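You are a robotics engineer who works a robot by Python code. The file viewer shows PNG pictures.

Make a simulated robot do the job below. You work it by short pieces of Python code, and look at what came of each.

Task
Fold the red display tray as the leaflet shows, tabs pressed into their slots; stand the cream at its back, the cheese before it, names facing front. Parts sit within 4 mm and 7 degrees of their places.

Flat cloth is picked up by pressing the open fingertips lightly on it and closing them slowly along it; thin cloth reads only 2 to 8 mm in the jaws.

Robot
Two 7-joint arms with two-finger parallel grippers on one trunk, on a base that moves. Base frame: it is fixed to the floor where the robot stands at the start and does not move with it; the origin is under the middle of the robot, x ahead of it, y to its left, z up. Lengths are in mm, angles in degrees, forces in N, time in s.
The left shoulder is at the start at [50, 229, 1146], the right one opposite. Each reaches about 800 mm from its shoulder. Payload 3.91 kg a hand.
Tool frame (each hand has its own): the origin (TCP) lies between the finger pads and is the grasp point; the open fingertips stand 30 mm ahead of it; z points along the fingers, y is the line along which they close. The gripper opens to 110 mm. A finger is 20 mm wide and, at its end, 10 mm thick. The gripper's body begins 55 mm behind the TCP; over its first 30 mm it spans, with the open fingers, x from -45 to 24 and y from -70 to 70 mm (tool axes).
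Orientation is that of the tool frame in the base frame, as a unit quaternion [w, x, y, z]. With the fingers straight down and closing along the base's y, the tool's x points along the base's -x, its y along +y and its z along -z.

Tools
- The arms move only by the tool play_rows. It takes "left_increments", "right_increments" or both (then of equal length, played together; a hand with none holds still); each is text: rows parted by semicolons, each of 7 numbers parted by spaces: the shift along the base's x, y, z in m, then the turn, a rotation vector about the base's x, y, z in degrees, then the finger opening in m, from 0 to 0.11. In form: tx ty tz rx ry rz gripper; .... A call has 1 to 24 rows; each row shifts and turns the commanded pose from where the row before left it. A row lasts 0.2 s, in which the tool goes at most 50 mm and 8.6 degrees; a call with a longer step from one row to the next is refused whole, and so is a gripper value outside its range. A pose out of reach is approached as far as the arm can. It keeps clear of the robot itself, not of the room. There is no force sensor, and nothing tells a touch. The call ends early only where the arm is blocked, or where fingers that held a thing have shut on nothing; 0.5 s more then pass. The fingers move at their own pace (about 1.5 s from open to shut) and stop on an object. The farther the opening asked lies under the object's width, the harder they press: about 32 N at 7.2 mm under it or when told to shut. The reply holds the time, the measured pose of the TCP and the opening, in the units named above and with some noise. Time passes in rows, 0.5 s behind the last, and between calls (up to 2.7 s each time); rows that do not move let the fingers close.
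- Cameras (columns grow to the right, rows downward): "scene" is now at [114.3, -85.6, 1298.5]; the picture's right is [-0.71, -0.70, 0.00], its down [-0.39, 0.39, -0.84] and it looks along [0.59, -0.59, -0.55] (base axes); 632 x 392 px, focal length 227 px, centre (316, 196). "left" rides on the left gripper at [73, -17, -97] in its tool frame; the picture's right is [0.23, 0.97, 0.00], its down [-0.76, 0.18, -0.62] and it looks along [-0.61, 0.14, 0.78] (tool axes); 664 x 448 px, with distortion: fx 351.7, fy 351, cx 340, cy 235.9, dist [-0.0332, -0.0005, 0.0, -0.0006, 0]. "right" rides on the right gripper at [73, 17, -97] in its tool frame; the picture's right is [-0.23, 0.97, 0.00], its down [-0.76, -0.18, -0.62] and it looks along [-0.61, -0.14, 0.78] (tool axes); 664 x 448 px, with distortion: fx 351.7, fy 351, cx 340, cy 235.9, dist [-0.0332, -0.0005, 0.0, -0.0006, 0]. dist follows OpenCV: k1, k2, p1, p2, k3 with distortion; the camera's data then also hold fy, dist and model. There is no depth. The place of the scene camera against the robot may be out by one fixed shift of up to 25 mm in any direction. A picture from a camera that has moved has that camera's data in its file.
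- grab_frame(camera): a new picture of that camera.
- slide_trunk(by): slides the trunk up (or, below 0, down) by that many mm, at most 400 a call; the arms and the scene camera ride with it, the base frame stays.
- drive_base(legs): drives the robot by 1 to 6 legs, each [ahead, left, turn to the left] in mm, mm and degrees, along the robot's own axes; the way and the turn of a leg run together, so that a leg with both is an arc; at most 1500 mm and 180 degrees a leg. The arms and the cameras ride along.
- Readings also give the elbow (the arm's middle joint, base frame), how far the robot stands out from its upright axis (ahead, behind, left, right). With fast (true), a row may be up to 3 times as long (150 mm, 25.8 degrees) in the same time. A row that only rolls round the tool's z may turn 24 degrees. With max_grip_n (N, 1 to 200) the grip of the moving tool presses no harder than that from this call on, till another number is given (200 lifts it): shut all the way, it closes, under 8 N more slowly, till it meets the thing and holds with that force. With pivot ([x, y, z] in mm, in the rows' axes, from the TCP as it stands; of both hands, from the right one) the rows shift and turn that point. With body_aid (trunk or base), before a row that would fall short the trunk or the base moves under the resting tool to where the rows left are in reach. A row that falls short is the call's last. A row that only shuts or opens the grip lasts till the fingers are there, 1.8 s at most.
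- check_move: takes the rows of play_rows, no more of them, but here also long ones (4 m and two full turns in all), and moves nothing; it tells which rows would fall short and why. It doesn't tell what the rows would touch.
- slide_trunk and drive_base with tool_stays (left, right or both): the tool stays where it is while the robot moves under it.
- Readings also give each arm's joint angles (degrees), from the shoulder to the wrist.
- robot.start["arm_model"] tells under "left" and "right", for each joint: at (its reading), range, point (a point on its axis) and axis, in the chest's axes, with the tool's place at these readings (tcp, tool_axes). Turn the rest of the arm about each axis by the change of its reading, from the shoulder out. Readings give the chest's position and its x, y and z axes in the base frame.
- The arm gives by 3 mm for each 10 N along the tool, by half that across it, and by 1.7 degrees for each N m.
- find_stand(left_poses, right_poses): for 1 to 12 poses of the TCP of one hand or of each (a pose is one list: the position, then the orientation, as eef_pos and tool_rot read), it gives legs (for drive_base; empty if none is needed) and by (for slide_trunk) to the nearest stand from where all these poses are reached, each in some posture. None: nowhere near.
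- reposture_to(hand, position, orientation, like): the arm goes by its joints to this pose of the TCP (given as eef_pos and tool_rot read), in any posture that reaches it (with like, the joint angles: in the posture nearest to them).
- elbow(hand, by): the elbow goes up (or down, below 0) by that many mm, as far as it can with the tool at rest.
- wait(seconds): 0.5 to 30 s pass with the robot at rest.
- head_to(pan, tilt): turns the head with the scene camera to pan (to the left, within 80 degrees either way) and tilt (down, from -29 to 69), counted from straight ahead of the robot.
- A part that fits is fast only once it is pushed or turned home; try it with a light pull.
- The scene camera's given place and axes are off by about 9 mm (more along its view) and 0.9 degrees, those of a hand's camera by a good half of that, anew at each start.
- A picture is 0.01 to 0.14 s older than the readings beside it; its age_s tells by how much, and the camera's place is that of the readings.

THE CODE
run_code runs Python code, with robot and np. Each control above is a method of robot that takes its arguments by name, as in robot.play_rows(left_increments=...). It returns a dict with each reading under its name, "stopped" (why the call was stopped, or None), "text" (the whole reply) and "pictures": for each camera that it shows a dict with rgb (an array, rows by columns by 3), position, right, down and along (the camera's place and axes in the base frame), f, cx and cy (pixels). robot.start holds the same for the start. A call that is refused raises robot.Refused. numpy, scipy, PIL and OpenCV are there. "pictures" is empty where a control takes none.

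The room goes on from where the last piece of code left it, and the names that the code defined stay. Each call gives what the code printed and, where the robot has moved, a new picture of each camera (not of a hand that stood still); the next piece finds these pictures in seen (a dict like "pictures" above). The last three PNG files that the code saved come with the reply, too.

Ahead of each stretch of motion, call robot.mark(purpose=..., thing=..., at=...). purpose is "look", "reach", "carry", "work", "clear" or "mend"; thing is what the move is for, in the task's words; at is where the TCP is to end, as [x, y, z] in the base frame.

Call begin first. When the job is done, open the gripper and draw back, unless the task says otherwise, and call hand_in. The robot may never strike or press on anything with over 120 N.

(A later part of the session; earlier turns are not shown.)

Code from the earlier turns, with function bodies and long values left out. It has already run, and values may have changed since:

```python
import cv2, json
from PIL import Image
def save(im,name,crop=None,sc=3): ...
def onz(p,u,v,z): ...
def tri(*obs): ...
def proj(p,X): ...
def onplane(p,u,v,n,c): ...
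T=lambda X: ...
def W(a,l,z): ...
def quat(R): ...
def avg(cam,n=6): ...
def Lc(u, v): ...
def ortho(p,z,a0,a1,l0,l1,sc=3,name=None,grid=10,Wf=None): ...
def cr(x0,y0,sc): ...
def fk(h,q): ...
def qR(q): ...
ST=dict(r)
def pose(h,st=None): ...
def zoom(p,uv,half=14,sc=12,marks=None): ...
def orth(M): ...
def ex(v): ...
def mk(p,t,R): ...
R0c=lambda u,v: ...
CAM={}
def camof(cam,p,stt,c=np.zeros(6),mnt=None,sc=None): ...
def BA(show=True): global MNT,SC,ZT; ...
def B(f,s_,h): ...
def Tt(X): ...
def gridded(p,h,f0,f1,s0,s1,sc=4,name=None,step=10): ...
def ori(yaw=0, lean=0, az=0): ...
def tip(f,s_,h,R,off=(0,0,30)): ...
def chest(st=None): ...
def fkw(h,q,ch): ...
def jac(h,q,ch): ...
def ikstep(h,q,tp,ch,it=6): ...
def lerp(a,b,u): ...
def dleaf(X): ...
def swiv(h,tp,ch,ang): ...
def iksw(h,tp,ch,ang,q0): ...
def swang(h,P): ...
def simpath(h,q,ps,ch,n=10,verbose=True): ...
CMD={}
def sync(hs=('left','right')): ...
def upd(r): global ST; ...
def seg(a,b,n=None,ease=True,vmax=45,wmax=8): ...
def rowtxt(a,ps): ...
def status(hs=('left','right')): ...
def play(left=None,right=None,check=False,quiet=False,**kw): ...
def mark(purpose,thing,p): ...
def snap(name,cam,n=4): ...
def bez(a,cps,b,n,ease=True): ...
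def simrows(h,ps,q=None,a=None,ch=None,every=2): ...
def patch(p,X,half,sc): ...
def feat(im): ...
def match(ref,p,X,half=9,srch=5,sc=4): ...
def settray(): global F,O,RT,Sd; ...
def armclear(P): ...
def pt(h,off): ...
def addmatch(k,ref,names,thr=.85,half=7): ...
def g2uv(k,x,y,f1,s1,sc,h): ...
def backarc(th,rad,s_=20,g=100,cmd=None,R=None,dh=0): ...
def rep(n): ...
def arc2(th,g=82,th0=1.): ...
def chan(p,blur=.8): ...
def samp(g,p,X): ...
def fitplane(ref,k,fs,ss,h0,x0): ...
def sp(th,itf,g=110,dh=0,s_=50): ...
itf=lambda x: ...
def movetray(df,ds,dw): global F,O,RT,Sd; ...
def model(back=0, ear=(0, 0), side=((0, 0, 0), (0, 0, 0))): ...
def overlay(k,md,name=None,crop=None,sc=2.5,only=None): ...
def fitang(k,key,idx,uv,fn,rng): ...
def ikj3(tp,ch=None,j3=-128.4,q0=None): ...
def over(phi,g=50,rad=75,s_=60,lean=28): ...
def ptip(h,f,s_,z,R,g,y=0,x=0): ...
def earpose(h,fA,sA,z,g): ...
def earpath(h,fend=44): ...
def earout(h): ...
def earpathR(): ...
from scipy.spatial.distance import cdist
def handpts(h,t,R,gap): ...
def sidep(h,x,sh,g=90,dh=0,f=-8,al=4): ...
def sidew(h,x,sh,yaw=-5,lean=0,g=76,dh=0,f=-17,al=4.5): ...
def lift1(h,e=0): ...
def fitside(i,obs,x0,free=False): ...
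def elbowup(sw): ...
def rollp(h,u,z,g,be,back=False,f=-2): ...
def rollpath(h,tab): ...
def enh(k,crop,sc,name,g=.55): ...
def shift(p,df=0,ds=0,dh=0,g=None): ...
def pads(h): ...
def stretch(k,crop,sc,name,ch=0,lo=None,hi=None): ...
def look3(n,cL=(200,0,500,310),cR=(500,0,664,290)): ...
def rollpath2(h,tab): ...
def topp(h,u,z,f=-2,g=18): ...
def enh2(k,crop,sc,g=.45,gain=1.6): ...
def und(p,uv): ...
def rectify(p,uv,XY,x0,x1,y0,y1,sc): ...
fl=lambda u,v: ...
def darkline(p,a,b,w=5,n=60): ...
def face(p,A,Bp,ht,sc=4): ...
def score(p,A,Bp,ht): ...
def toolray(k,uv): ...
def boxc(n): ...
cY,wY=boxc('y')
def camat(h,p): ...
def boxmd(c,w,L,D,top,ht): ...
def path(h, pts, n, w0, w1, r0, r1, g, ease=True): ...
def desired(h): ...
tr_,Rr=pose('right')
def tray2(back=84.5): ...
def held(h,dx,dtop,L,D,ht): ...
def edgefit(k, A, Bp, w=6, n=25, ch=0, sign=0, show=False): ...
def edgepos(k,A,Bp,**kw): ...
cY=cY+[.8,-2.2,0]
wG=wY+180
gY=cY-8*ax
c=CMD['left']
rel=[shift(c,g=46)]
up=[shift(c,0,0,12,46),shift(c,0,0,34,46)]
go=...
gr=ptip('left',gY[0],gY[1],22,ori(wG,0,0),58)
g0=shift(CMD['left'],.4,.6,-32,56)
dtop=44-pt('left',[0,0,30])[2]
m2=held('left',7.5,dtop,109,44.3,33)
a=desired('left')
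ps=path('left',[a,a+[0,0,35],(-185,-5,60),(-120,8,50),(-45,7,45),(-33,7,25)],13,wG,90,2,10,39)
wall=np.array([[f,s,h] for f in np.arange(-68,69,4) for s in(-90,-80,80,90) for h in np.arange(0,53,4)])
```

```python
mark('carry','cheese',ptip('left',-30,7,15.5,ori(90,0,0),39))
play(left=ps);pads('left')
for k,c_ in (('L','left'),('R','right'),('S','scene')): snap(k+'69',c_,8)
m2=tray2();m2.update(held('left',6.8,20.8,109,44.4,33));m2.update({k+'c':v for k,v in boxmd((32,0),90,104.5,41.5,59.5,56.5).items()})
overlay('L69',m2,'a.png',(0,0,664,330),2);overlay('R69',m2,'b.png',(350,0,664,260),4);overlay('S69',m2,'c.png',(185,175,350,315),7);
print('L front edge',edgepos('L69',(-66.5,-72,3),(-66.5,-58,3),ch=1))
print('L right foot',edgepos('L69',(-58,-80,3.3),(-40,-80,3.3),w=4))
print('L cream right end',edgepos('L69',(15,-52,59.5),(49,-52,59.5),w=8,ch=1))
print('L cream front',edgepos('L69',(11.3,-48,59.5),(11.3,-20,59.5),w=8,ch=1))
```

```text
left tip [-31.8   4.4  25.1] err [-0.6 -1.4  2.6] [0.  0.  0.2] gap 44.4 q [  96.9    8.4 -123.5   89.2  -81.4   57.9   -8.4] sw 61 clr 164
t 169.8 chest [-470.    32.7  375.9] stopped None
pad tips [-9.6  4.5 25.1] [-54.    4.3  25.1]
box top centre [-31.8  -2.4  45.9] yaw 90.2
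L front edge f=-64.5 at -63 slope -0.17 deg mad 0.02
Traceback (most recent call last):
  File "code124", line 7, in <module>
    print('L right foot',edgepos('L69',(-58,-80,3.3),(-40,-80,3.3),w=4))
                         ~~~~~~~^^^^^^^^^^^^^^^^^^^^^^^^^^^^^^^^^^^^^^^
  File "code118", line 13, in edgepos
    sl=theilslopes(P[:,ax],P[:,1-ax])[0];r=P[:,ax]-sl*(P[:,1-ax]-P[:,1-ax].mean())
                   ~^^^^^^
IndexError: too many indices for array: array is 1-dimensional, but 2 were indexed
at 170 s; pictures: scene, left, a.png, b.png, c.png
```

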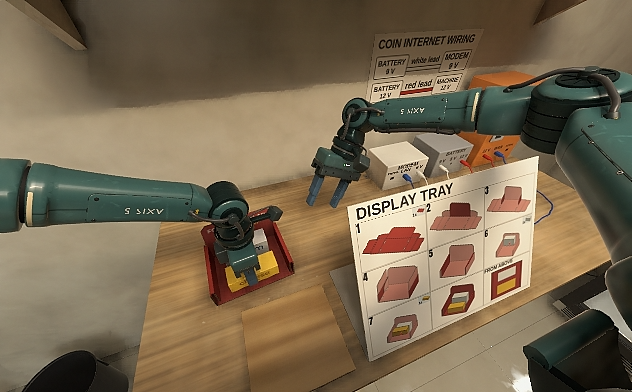

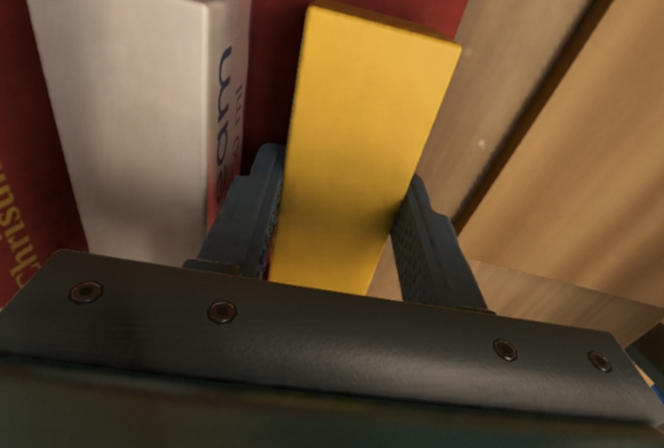

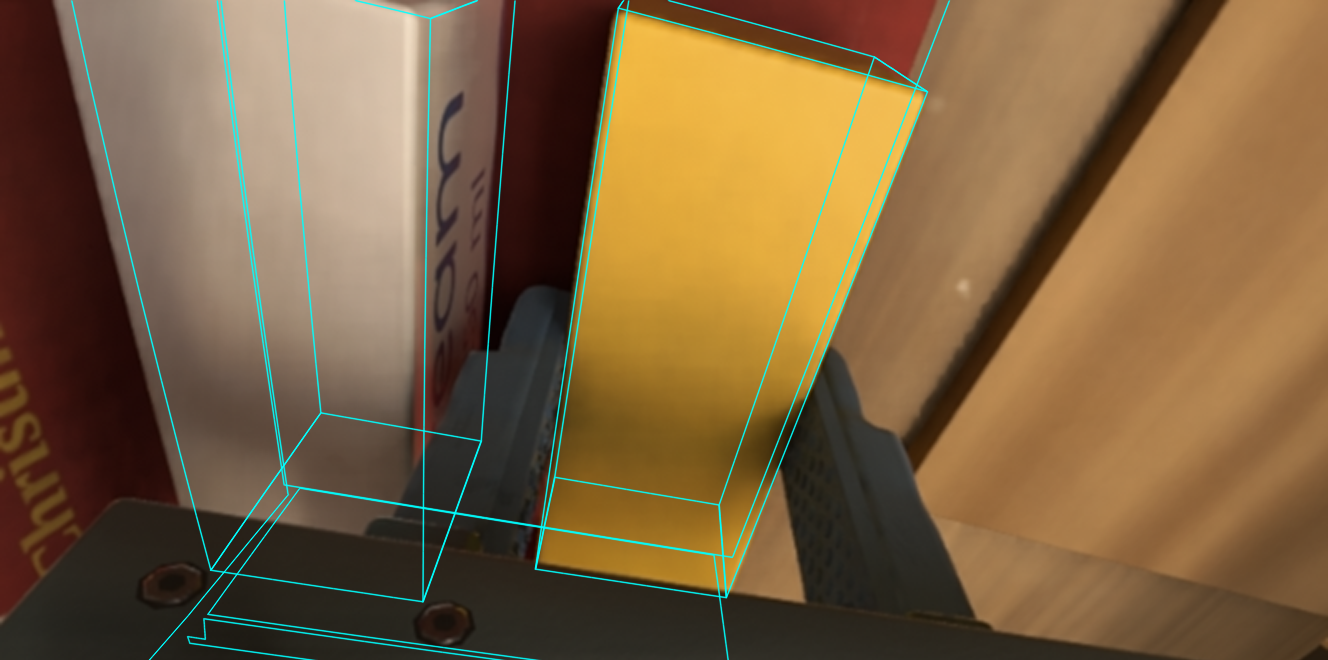

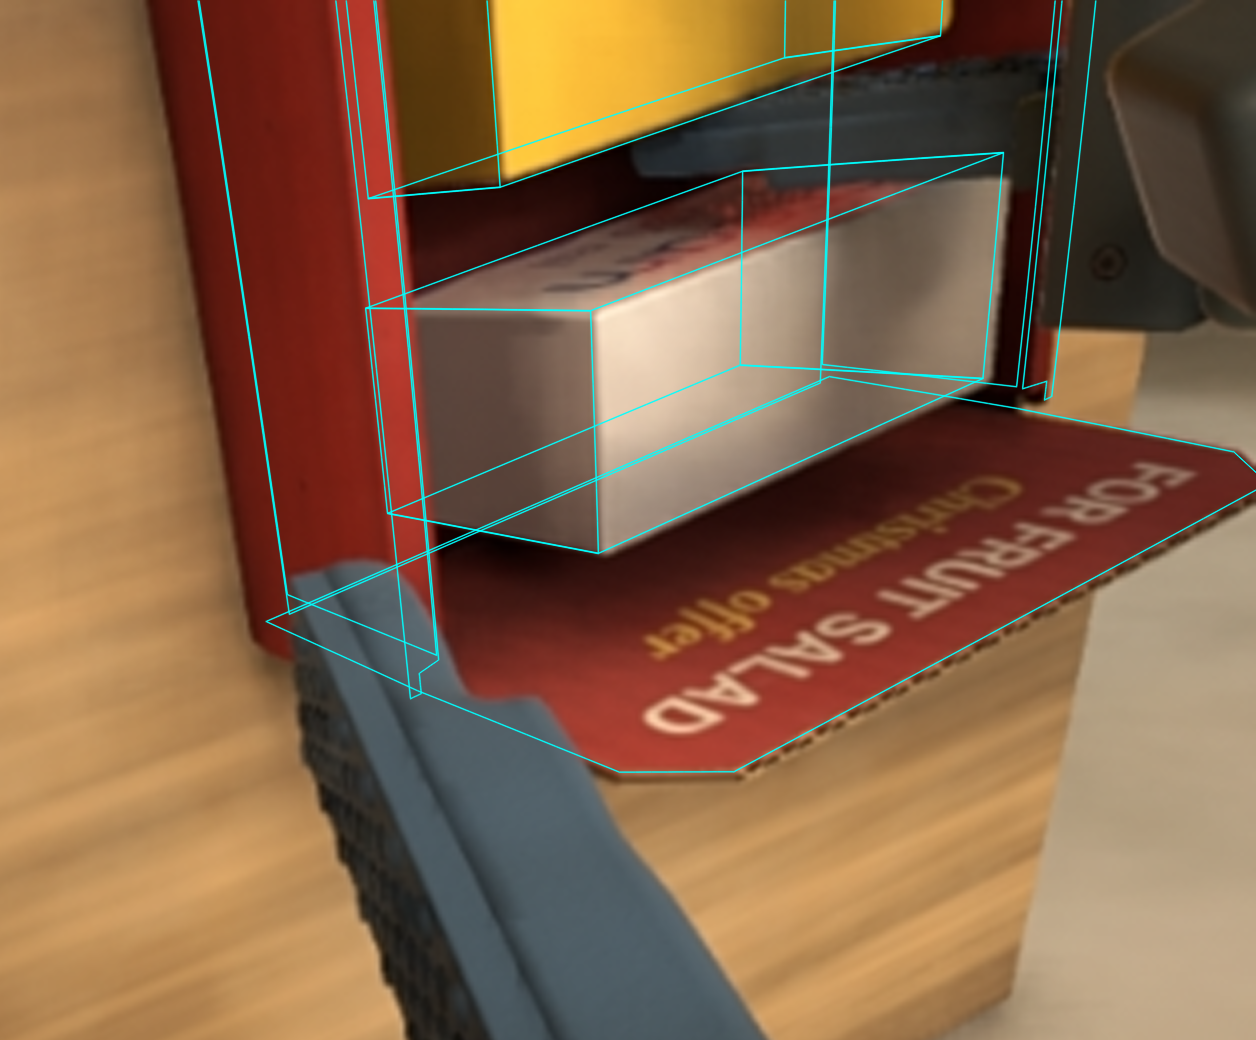

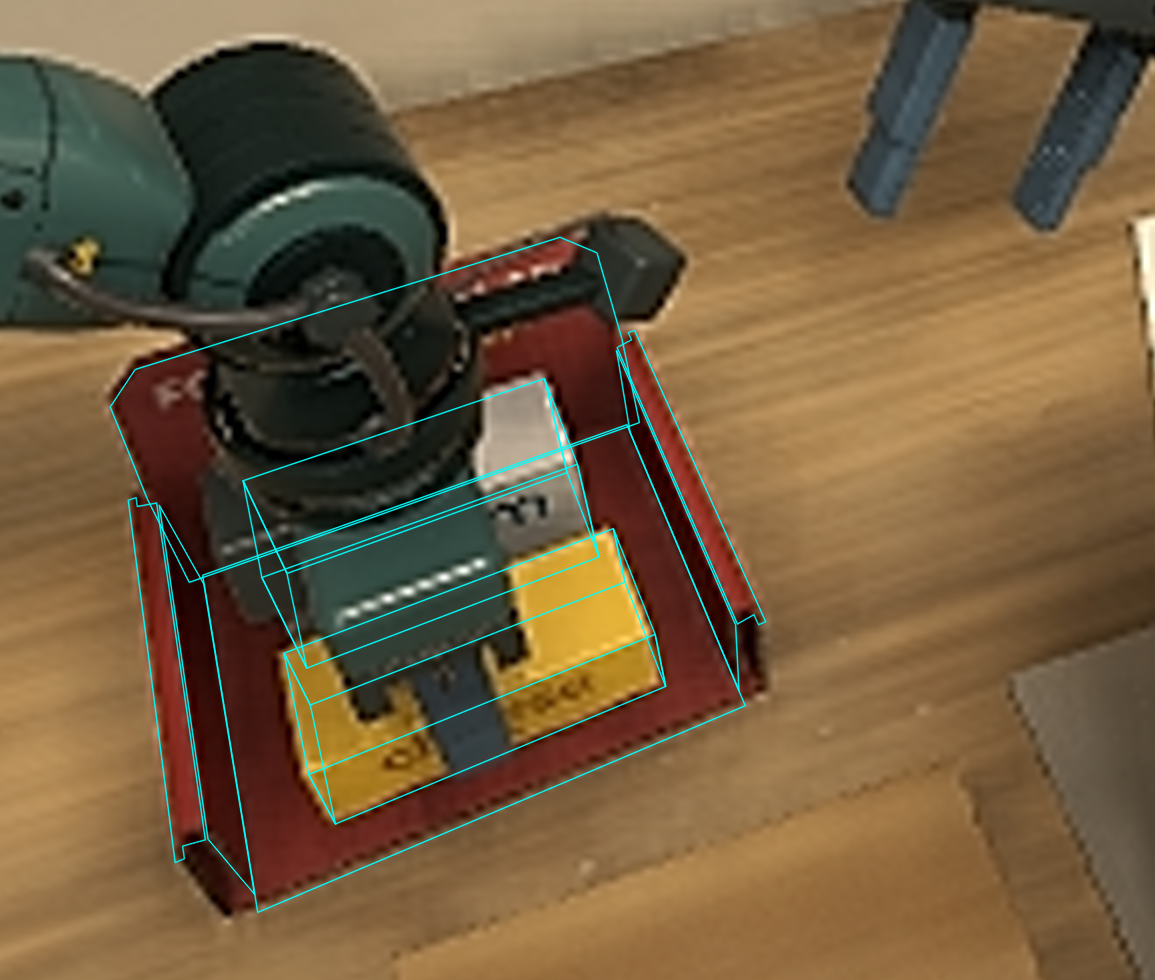

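```python
c=CMD['left'];ps=[shift(c,2.6,1,-3),shift(c,3,1,-7),shift(c,3,1,-10.3)]
mark('carry','cheese',ps[-1])
play(left=ps);pads('left')
for k,c_ in (('L','left'),('R','right'),('S','scene')): snap(k+'70',c_,8)
m2=tray2();m2.update(held('left',6.8,20.8,109,44.4,33));m2.update({k+'c':v for k,v in boxmd((32,0),90,104.5,41.5,59.5,56.5).items()})
overlay('L70',m2,'a.png',(0,0,664,330),2);overlay('R70',m2,'b.png',(350,0,664,260),4);overlay('S70',m2,'c.png',(185,175,350,315),7);
print('L front edge',edgepos('L70',(-66.5,-72,3),(-66.5,-58,3),ch=1))
print('L cream rear',edgepos('L70',(52.8,-30,59.5),(52.8,20,59.5),w=10,ch=1))
```

```text
left tip [-29.2   6.3  16.6] err [-1.  -0.5  4.4] [-0.   0.2  0. ] gap 44.4 q [  95.7    8.2 -123.8   87.8  -81.8   57.4   -9.2] sw 61 clr 168
t 170.5 chest [-470.4   32.8  376. ] stopped None
pad tips [-7.   6.4 16.5] [-51.4   6.3  16.6]
box top centre [-29.1  -0.4  37.4] yaw 90.0
L front edge f=-65.0 at -62 slope 0.36 deg mad 0.00
L cream rear f=54.5 at -4 slope 0.43 deg mad 0.02
at 171 s; pictures: scene, left, a.png, b.png, c.png
```

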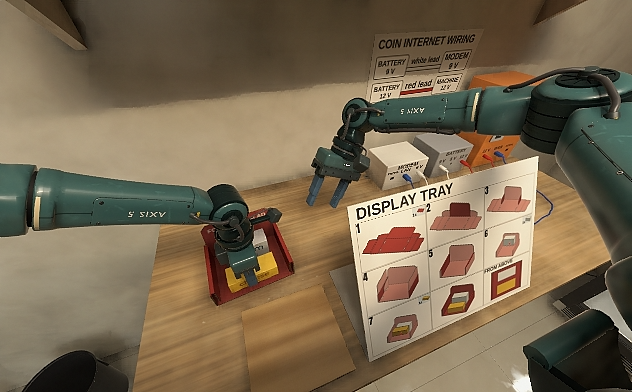

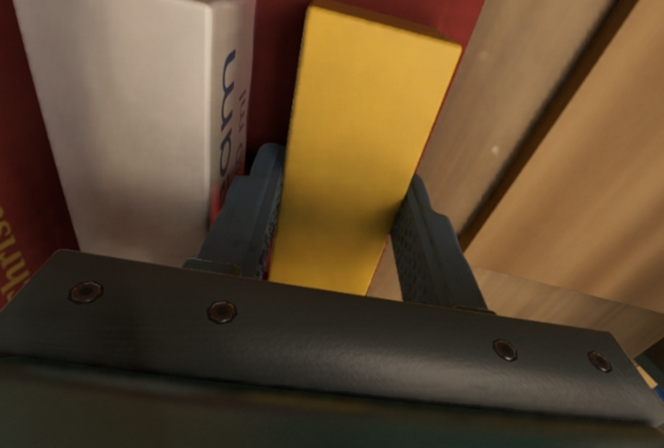

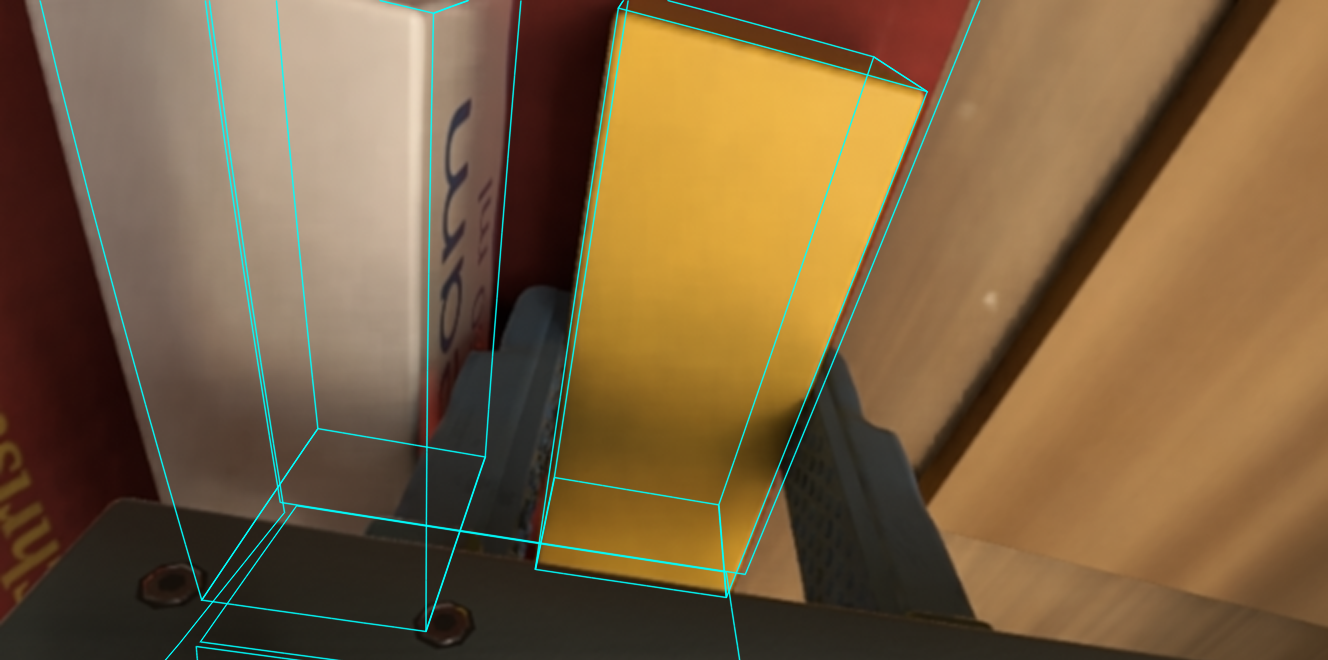

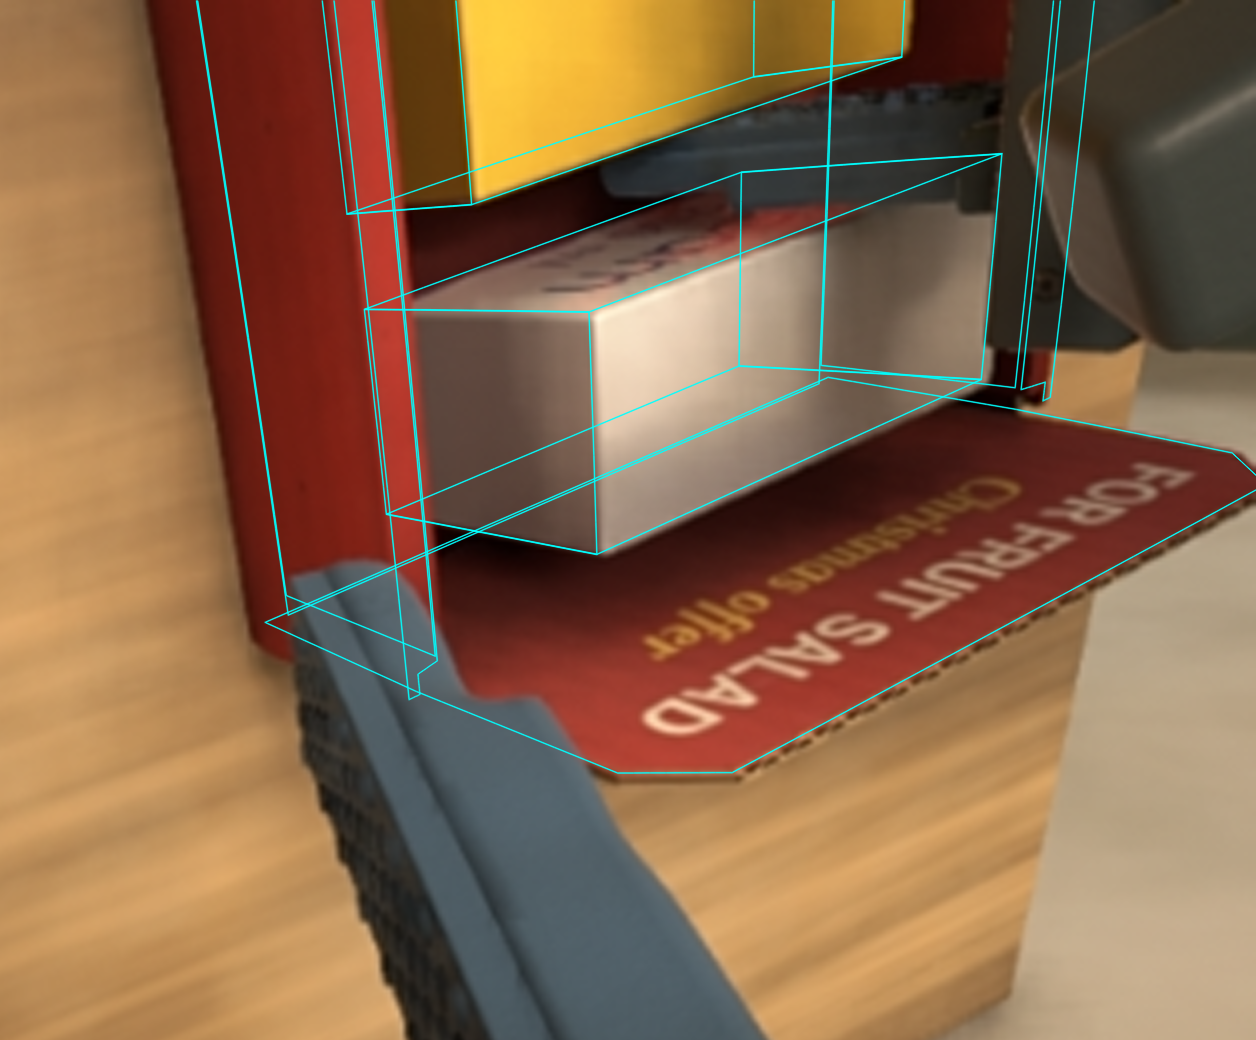

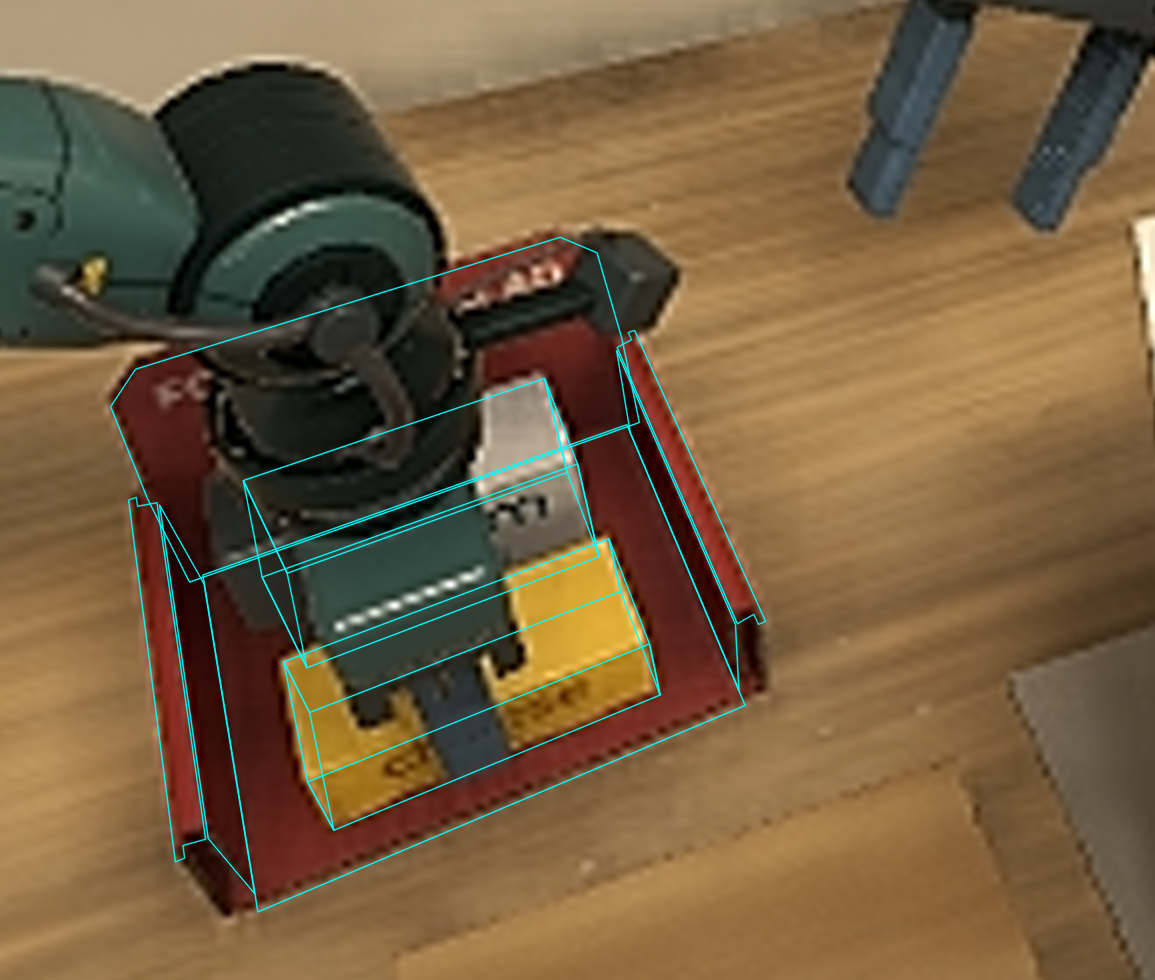

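```python
c=CMD['left'];out=[shift(c,0,0,10,48.5),shift(c,-.5,0,32,48.5),shift(c,-2,0,62,48.5),shift(c,-2,-2,96,48.5),shift(c,-2,-5,126,90),shift(c,-2,-8,148,90),shift(c,-2,-9,156,90)]
mark('clear','cheese',out[-1])
play(left=[shift(c,g=48.5)],quiet=True);print(ST['left_finger_gap'])
play(left=out)
for k,c_ in (('L','left'),('R','right'),('S','scene')): snap(k+'71',c_,12)
m2=tray2();m2.update(boxmd((-30,0),90,109,44.4,36.5,33.5));m2.update({k+'c':v for k,v in boxmd((32,0),90,104.5,41.5,59.5,56.5).items()})
overlay('L71',m2,'a.png',(150,0,500,230),4,only=('floor','top','boxtop','back'));overlay('R71',m2,'b.png',(350,0,664,260),4,only=('top','boxtop','back'))
A_=overlay('S71',m2,None,(190,200,310,315),6,only=('floor','top','boxtop','back'));Image.fromarray(np.hstack([A_,cv2.resize(CAM['S71']['rgb'][200:315,190:310],None,fx=6,fy=6,interpolation=cv2.INTER_CUBIC)])).save('c.png')
```

```text
48.7
left tip [-32.3  -2.8 168. ] err [-2.1 -0.6 -0.2] [-0.2 -0.1  0.2] gap 90.5 q [ 110.7   12.1 -113.2   93.2  -69.7   71.1  -11.1] sw 63 clr 191
t 173.0 chest [-470.2   32.   376.4] stopped None
at 173 s; pictures: scene, left, a.png, b.png, c.png
```

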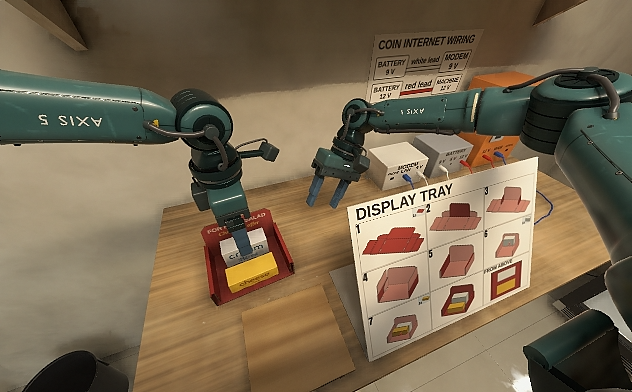

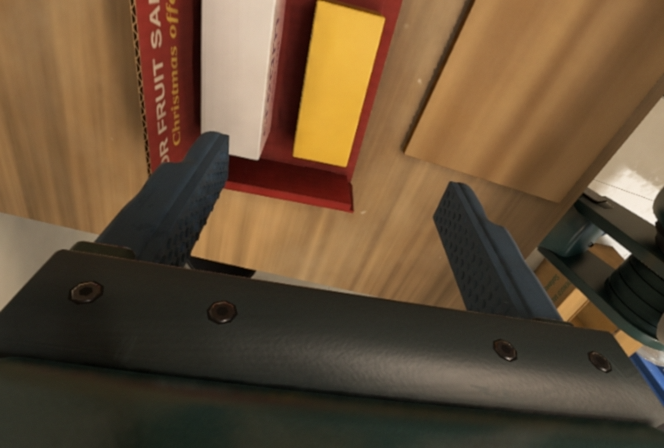

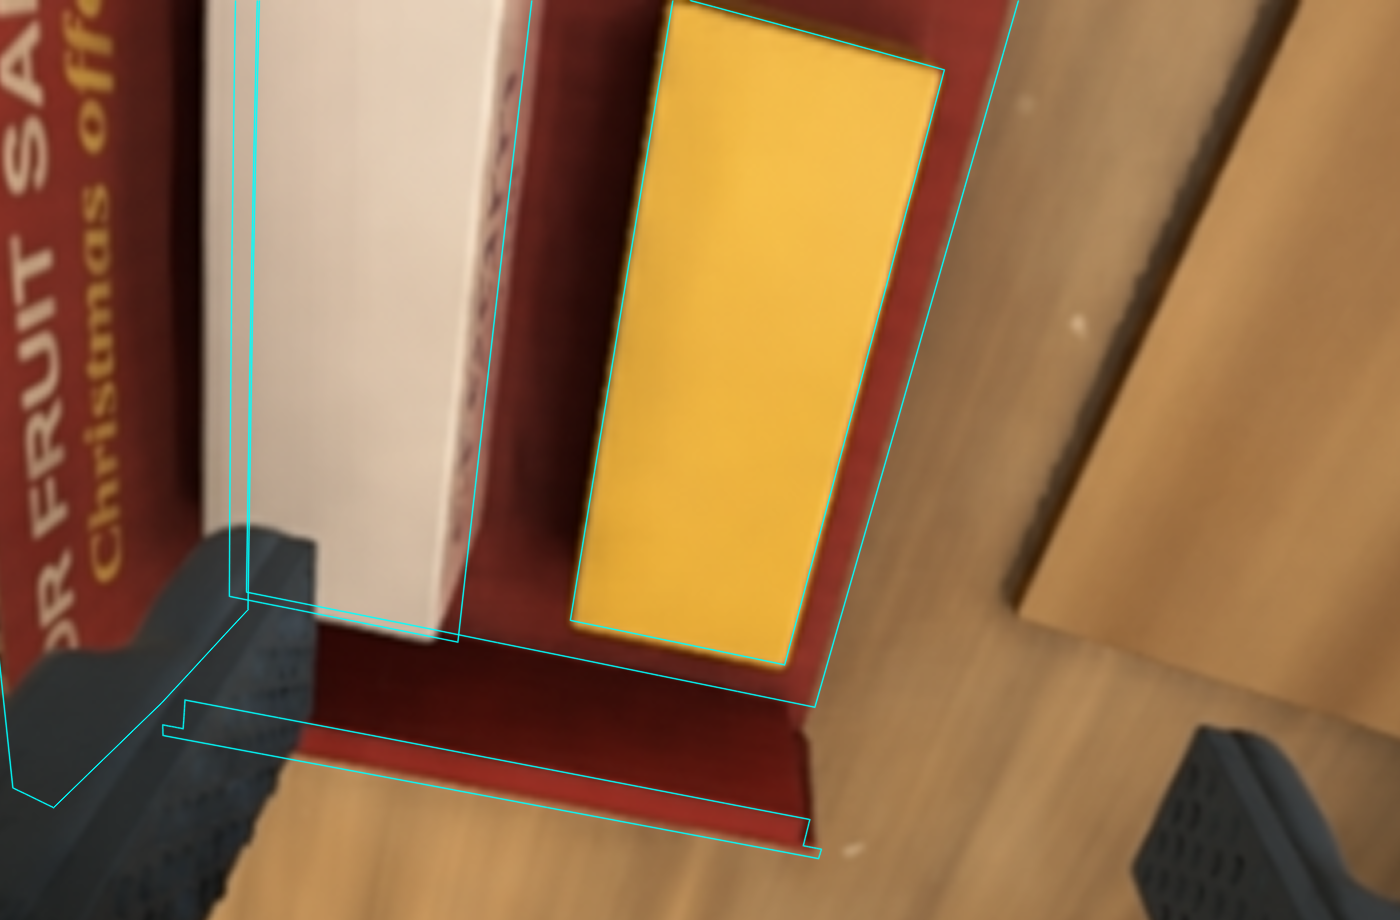

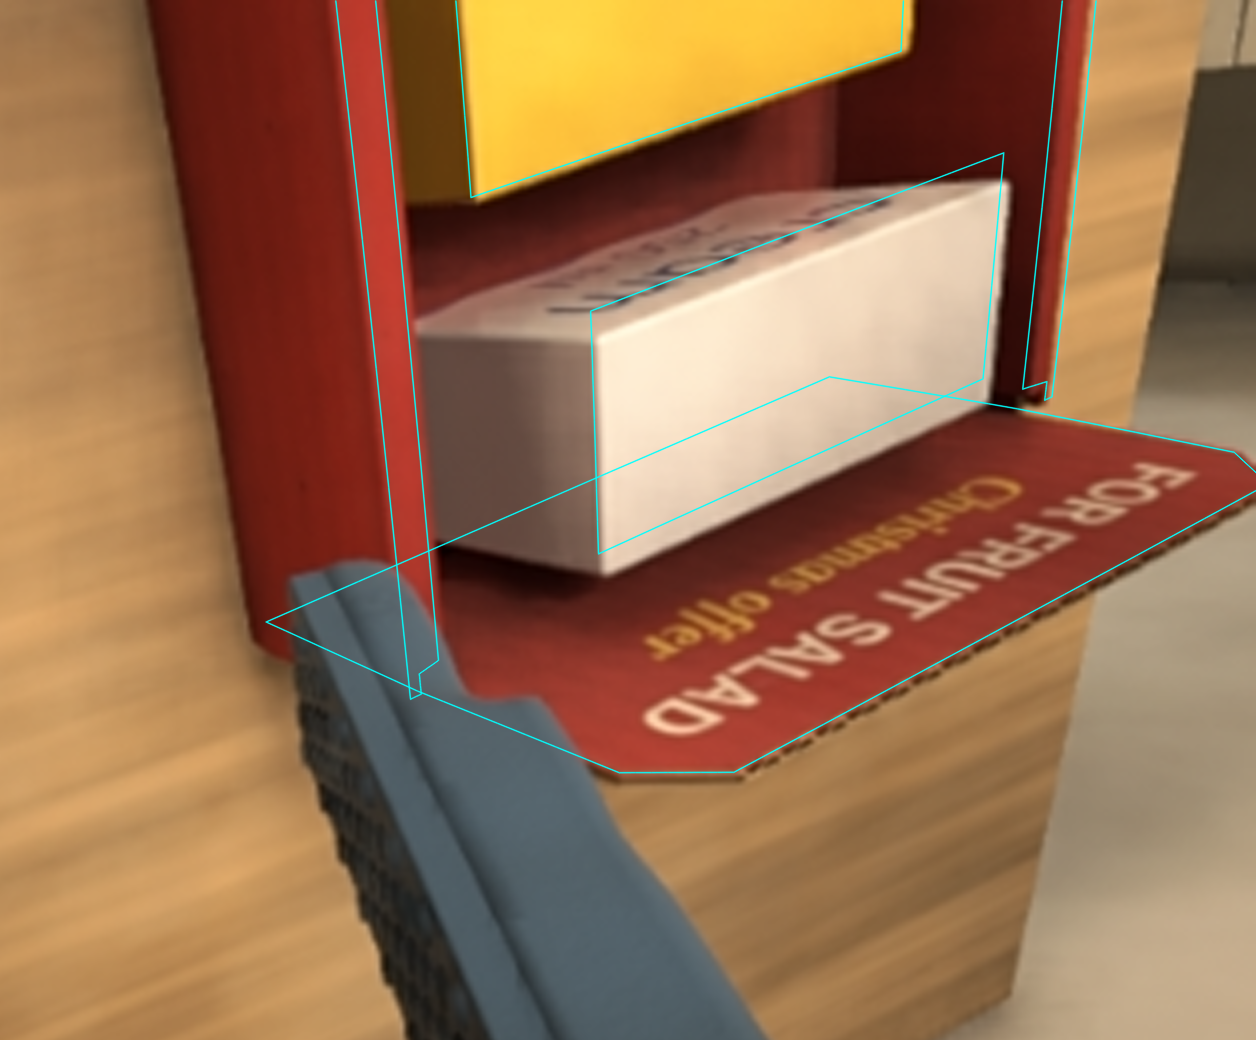

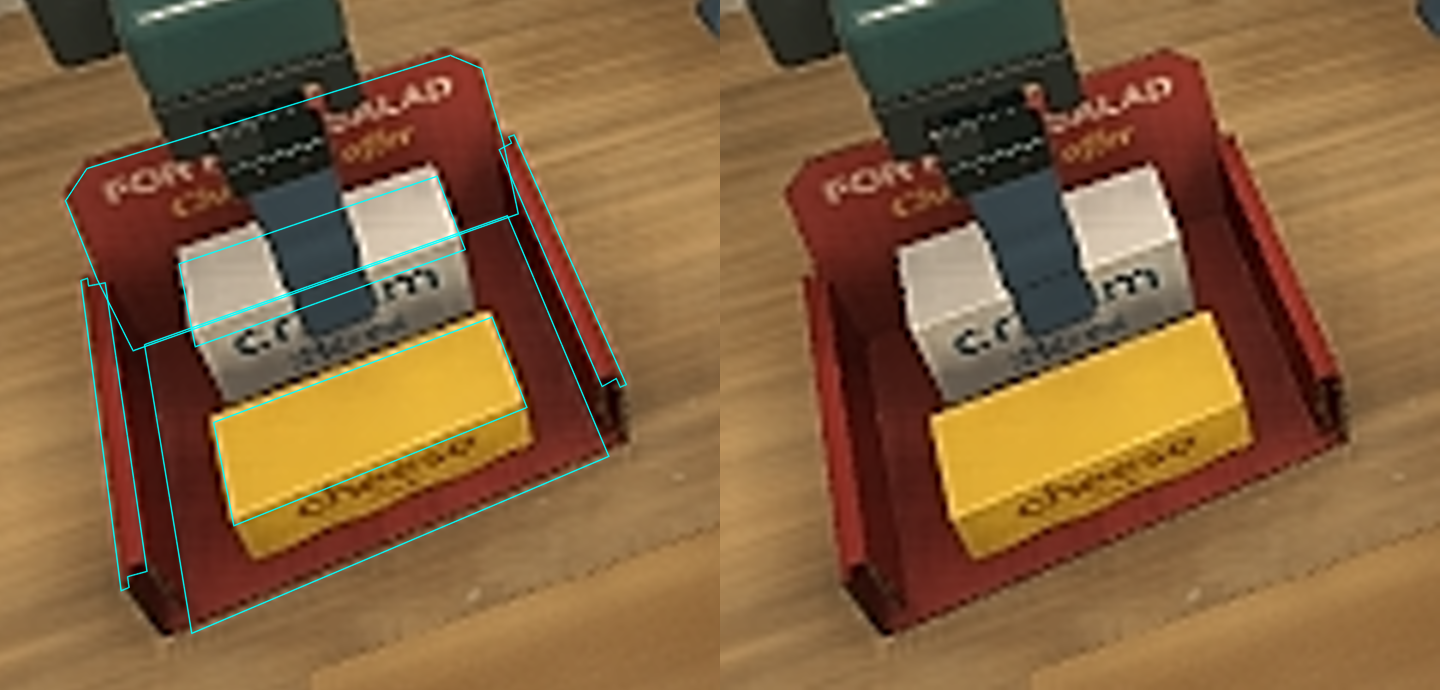

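```python
def rep(n,*a,**k):
    try: print(n,edgepos(*a,**k))
    except Exception as e: print(n,'not in view')
rep('L front edge','L71',(-66.5,-55,3),(-66.5,70,3),ch=1)
rep('L cream rear','L71',(57,-35,59.5),(57,30,59.5),w=5,ch=1)
rep('L cream left','L71',(20,53,59.5),(36,53,59.5),w=4,ch=1)
rep('L cheese rear','L71',(-7.8,-50,36.5),(-7.8,50,36.5),w=5,ch=1)
rep('L cheese front','L71',(-52.2,-50,36.5),(-52.2,50,36.5),w=4,ch=1)
rep('L cheese left','L71',(-48,54.5,36.5),(-12,54.5,36.5),w=4,ch=1)
rep('L cheese right','L71',(-48,-54.5,36.5),(-18,-54.5,36.5),w=4,ch=1)
rep('L left wall outer','L71',(-60,90,51.5),(35,90,51.5),w=4,ch=1)
for k in('R70','R71'): rep(k+' cream rear',k,(55,-48,59.5),(55,48,59.5),w=6,ch=1)
rep('R cheese rear','R71',(-7.8,-50,36.5),(-7.8,50,36.5),w=4,ch=1)
a=desired('left')
go=path('left',[a,(0,0,165),(34,1,120),(34,1,72)],12,90,0,0,10.6,110)
q=simrows('left',go,every=3)
hd=np.array([B(75,s,104) for s in range(-80,81,5)])
print(min(cdist(handpts('left',*p),handpts('right',tr_,Rr,60)).min() for p in go),min(cdist(handpts('left',*p),hd).min() for p in go+[ptip('left',34,1,42,ori(0,0,0),110)]))
print(play(left=go,check=True))
```

```text
L front edge f=-65.3 at 7 slope -0.06 deg mad 0.06
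L cream rear f=57.0 at -3 slope 0.19 deg mad 0.05
L cream left s=53.4 at 28 slope -0.38 deg mad 0.04
L cheese rear f=-7.5 at 0 slope -0.38 deg mad 0.06
L cheese front f=-52.5 at 0 slope -0.38 deg mad 0.05
L cheese left s=55.6 at -30 slope -0.03 deg mad 0.00
L cheese right s=-54.1 at -33 slope -0.01 deg mad 0.00
L left wall outer s=88.8 at -13 slope 0.03 deg mad 0.00
R70 cream rear f=54.2 at -0 slope 0.32 deg mad 0.05
R71 cream rear f=58.1 at 2 slope 0.41 deg mad 0.06
R cheese rear f=-6.8 at 0 slope -0.24 deg mad 0.06
  [ -6.1  -1.4 156.9] [ 106.5   11.7 -111.7   87.1  -72.2   73.4  -40.6] sw 66 [199.5 116.1  -0.  -12.2  -8.5]
  [ 18.1  -0.7 129.7] [ 101.4   10.7 -111.2   80.8  -75.3   73.4  -69.8] sw 68 [203.5 126.2  -0.  -12.2  -8.5]
  [32.4 -0.3 96.1] [  96.5    9.5 -111.3   75.9  -78.4   72.2  -97.7] sw 70 [204.2 135.8  -0.  -12.2  -8.5]
  [35.8 -0.2 69.5] [  93.3    8.7 -111.9   73.7  -80.4   70.5 -112. ] sw 71 [202.7 154.8  -0.   -4.9  -0. ]
left min [193.9 116.1  -0.  -12.2  -8.5] q [  93.3    8.7 -111.9   73.7  -80.4   70.5 -112. ] sw 71
89.40119218270311 12.399644451235426
every row is in reach
at 173 s; pictures: scene
```

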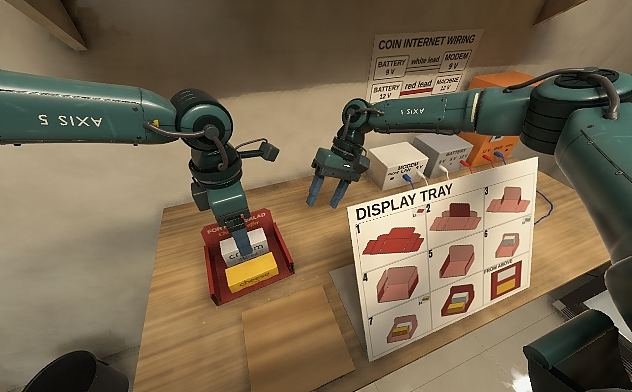

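```python
mark('mend','cream',go[-1])
play(left=go);pads('left')
for k,c_ in (('L','left'),('R','right')): snap(k+'72',c_,8)
m2=tray2();m2.update(boxmd((-30,0),90,109,44.4,36.5,33.5));m2.update({k+'c':v for k,v in boxmd((36.3,1),90,104.5,41.5,59.5,56.5).items()})
t,R=pose('left');g=ST['left_finger_gap'];hh=pt('left',[0,0,30])[2]-59.5
for i,sg in enumerate((1,-1)): m2['fing%d'%i]=np.array([Tt(t+R@[x,sg*(g/2+y),30+hh]) for x,y in((10,0),(10,10),(-10,10),(-10,0))])
overlay('L72',m2,'a.png',(60,0,620,310),2.5,only=('top','boxtop','fing'))
rep('cream left','L72',(19,53.3,59.5),(30,53.3,59.5),w=5,ch=1);rep('cream right','L72',(19,-51.3,59.5),(30,-51.3,59.5),w=5,ch=1)
rep('cream rear','L72',(57,-40,59.5),(57,40,59.5),w=5,ch=1)
rep('left wall outer','L72',(-30,90,51.5),(15,90,51.5),w=6,ch=1);rep('right wall outer','L72',(0,-90,51.5),(25,-90,51.5),w=6,ch=1)
rep('cheese rear','L72',(-7.8,-40,36.5),(-7.8,50,36.5),w=5,ch=1);rep('cheese left','L72',(-35,54.5,36.5),(-12,54.5,36.5),w=6,ch=1)
```

```text
left tip [32.   1.2 71.2] err [-3.8  1.4  1.7] [0.  0.  0.1] gap 110.1 q [  93.1    9.3 -111.5   74.8  -81.1   70.6 -111.2] sw 71 clr 202
t 175.8 chest [-470.2   32.   376.9] stopped None
pad tips [ 32.1 -53.9  71.2] [32.  56.2 71.2]
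cream left s=54.6 at 25 slope -0.44 deg mad 0.03
cream right s=-51.4 at 25 slope -0.02 deg mad 0.00
cream rear f=57.2 at 0 slope 0.47 deg mad 0.04
left wall outer s=90.5 at -7 slope 0.11 deg mad 0.00
right wall outer s=-88.3 at 12 slope -0.09 deg mad 0.03
cheese rear f=-8.1 at 5 slope -0.11 deg mad 0.02
cheese left s=56.9 at -23 slope 0.35 deg mad 0.02
at 176 s; pictures: scene, left, a.png
```

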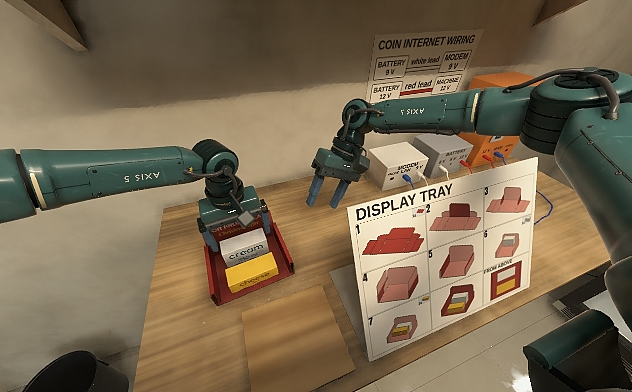

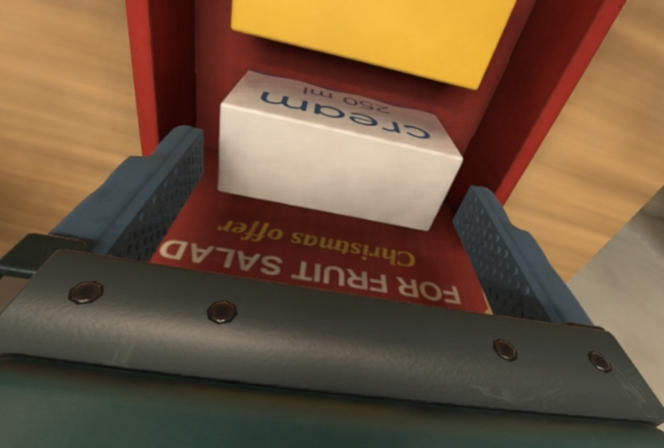

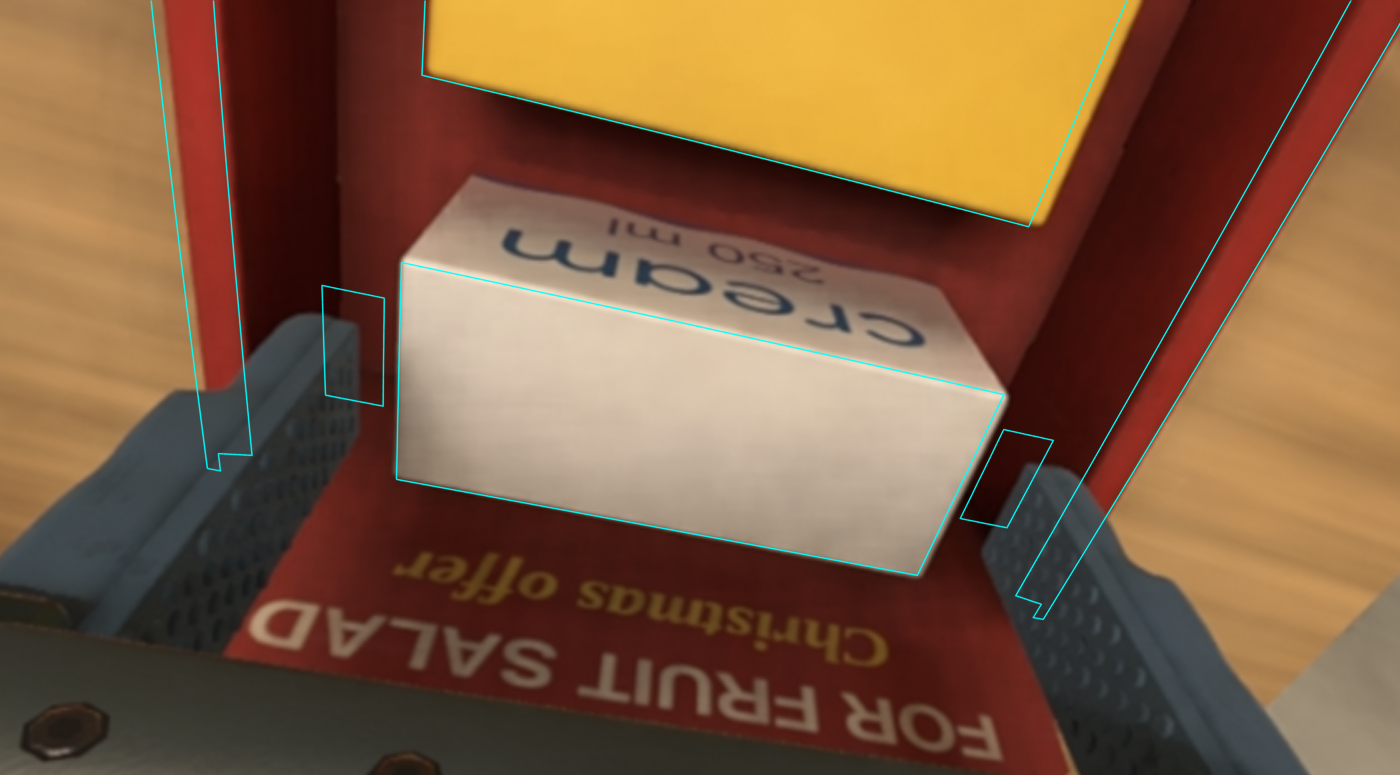

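```python
c=CMD['left'];mark('mend','cream',shift(c,3.5,.3,-25))
play(left=[shift(c,2,.3,-5),shift(c,3.5,.3,-10),shift(c,3.5,.3,-15.5)]);pads('left')
z=pt('left',[0,0,30])[2]
if z<58.2:
    play(left=[shift(c,3.5,.3,-21),shift(c,3.5,.3,-25),shift(c,3.5,.3,-25,99.5)]);pads('left')
for k,c_ in (('L','left'),('R','right')): snap(k+'73',c_,8)
rep('L cream rear','L73',(57,-40,59.5),(57,40,59.5),w=5,ch=1);rep('L cheese rear','L73',(-7.8,-40,36.5),(-7.8,50,36.5),w=5,ch=1)
rep('R cream rear','R73',(55,-48,59.5),(55,48,59.5),w=6,ch=1);rep('R cheese rear','R73',(-7.8,-50,36.5),(-7.8,50,36.5),w=4,ch=1)
save(CAM['R73'],'a.png',(350,0,664,260),3)
```

```text
left tip [37.5  0.3 55. ] err [-1.8  0.2  1. ] [-0.1 -0.   0.2] gap 110.1 q [  91.3    8.5 -112.    72.6  -81.8   69.6 -112.2] sw 71 clr 203
t 176.8 chest [-470.2   32.   376.9] stopped None
pad tips [ 37.7 -54.7  55.1] [37.3 55.4 54.9]
left tip [36.   1.2 45. ] err [-3.3  1.1  0.5] [-0.1 -0.   0.2] gap 104.9 q [  90.3    8.2 -112.4   72.   -82.4   68.8 -112.3] sw 71 clr 203
t 178.3 chest [-470.2   32.   376.9] stopped None
pad tips [ 36.2 -51.3  45.1] [35.9 53.6 44.9]
L cream rear f=56.4 at -0 slope 0.39 deg mad 0.04
L cheese rear f=-8.4 at 5 slope -0.22 deg mad 0.03
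R cream rear f=55.8 at 0 slope 0.26 deg mad 2.23
R cheese rear f=-6.9 at 0 slope -0.18 deg mad 0.05
at 178 s; pictures: scene, left, a.png
```

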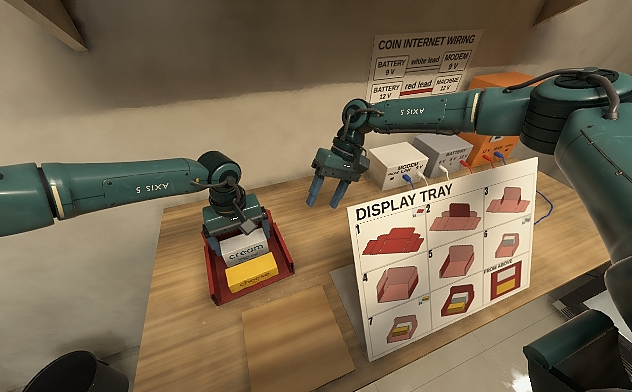

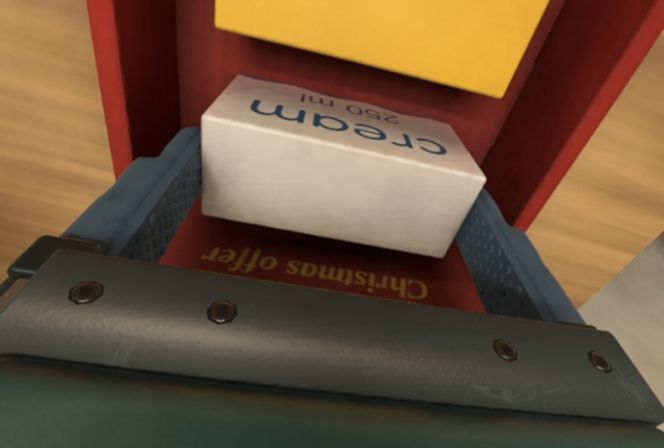

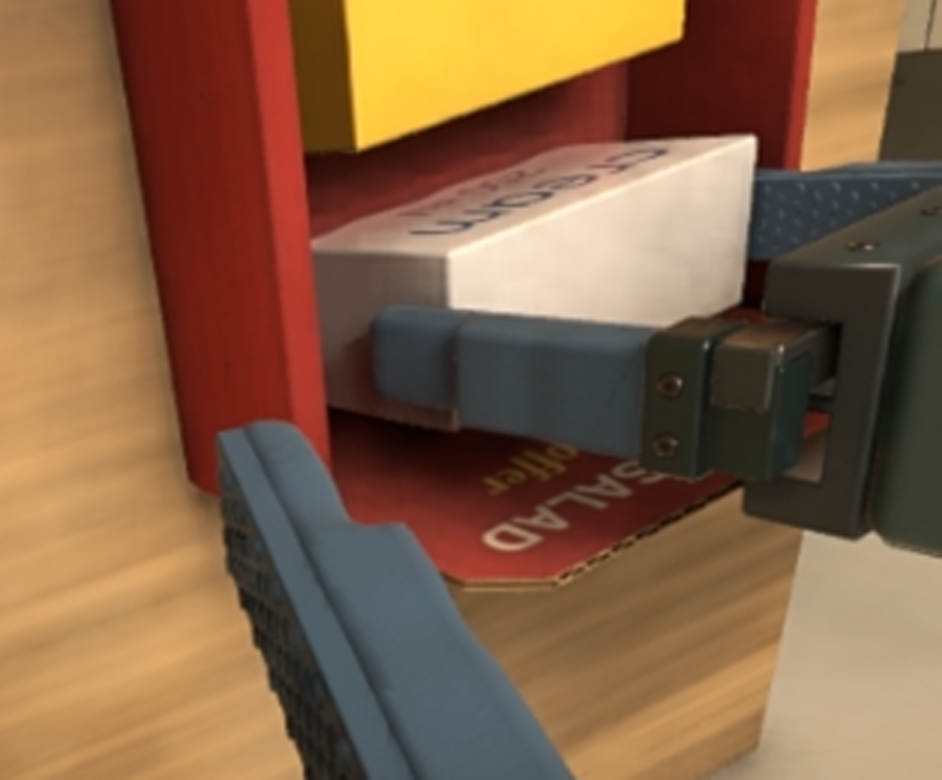

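```python
c=CMD['left'];ps=[shift(c,0,0,5),shift(c,-3.6,-.3,5),shift(c,-3.6,-.3,1.5),shift(c,-3.6,-.3,-1)]
mark('mend','cream',ps[-1])
play(left=ps);pads('left')
for k,c_ in (('L','left'),('R','right')): snap(k+'74',c_,8)
rep('L cream rear','L74',(53,-40,59.5),(53,40,59.5),w=5,ch=1);rep('L cheese rear','L74',(-7.8,-40,36.5),(-7.8,50,36.5),w=5,ch=1)
rep('left wall outer','L74',(-30,90,51.5),(10,90,51.5),w=6,ch=1);rep('right wall outer','L74',(0,-90,51.5),(15,-90,51.5),w=8,ch=1)
Image.fromarray(np.hstack([cv2.resize(CAM[k]['rgb'][0:210,430:664],None,fx=3,fy=3,interpolation=cv2.INTER_CUBIC) for k in('R70','R74')])).save('a.png')
```

```text
left tip [34.9 -0.8 46.7] err [-0.8 -0.6  3.2] [-0.1 -0.   0.2] gap 104.9 q [  90.4    8.3 -112.4   72.6  -82.6   68.7 -111.7] sw 71 clr 202
t 179.4 chest [-468.9   31.8  376.2] stopped None
pad tips [ 35.1 -53.2  46.8] [34.7 51.7 46.6]
L cream rear f=54.7 at 0 slope -1.12 deg mad 0.31
L cheese rear f=-6.9 at 5 slope -0.21 deg mad 0.02
left wall outer s=89.7 at -10 slope -0.08 deg mad 0.00
right wall outer s=-89.5 at 7 slope 0.14 deg mad 0.00
at 179 s; pictures: scene, a.png
```

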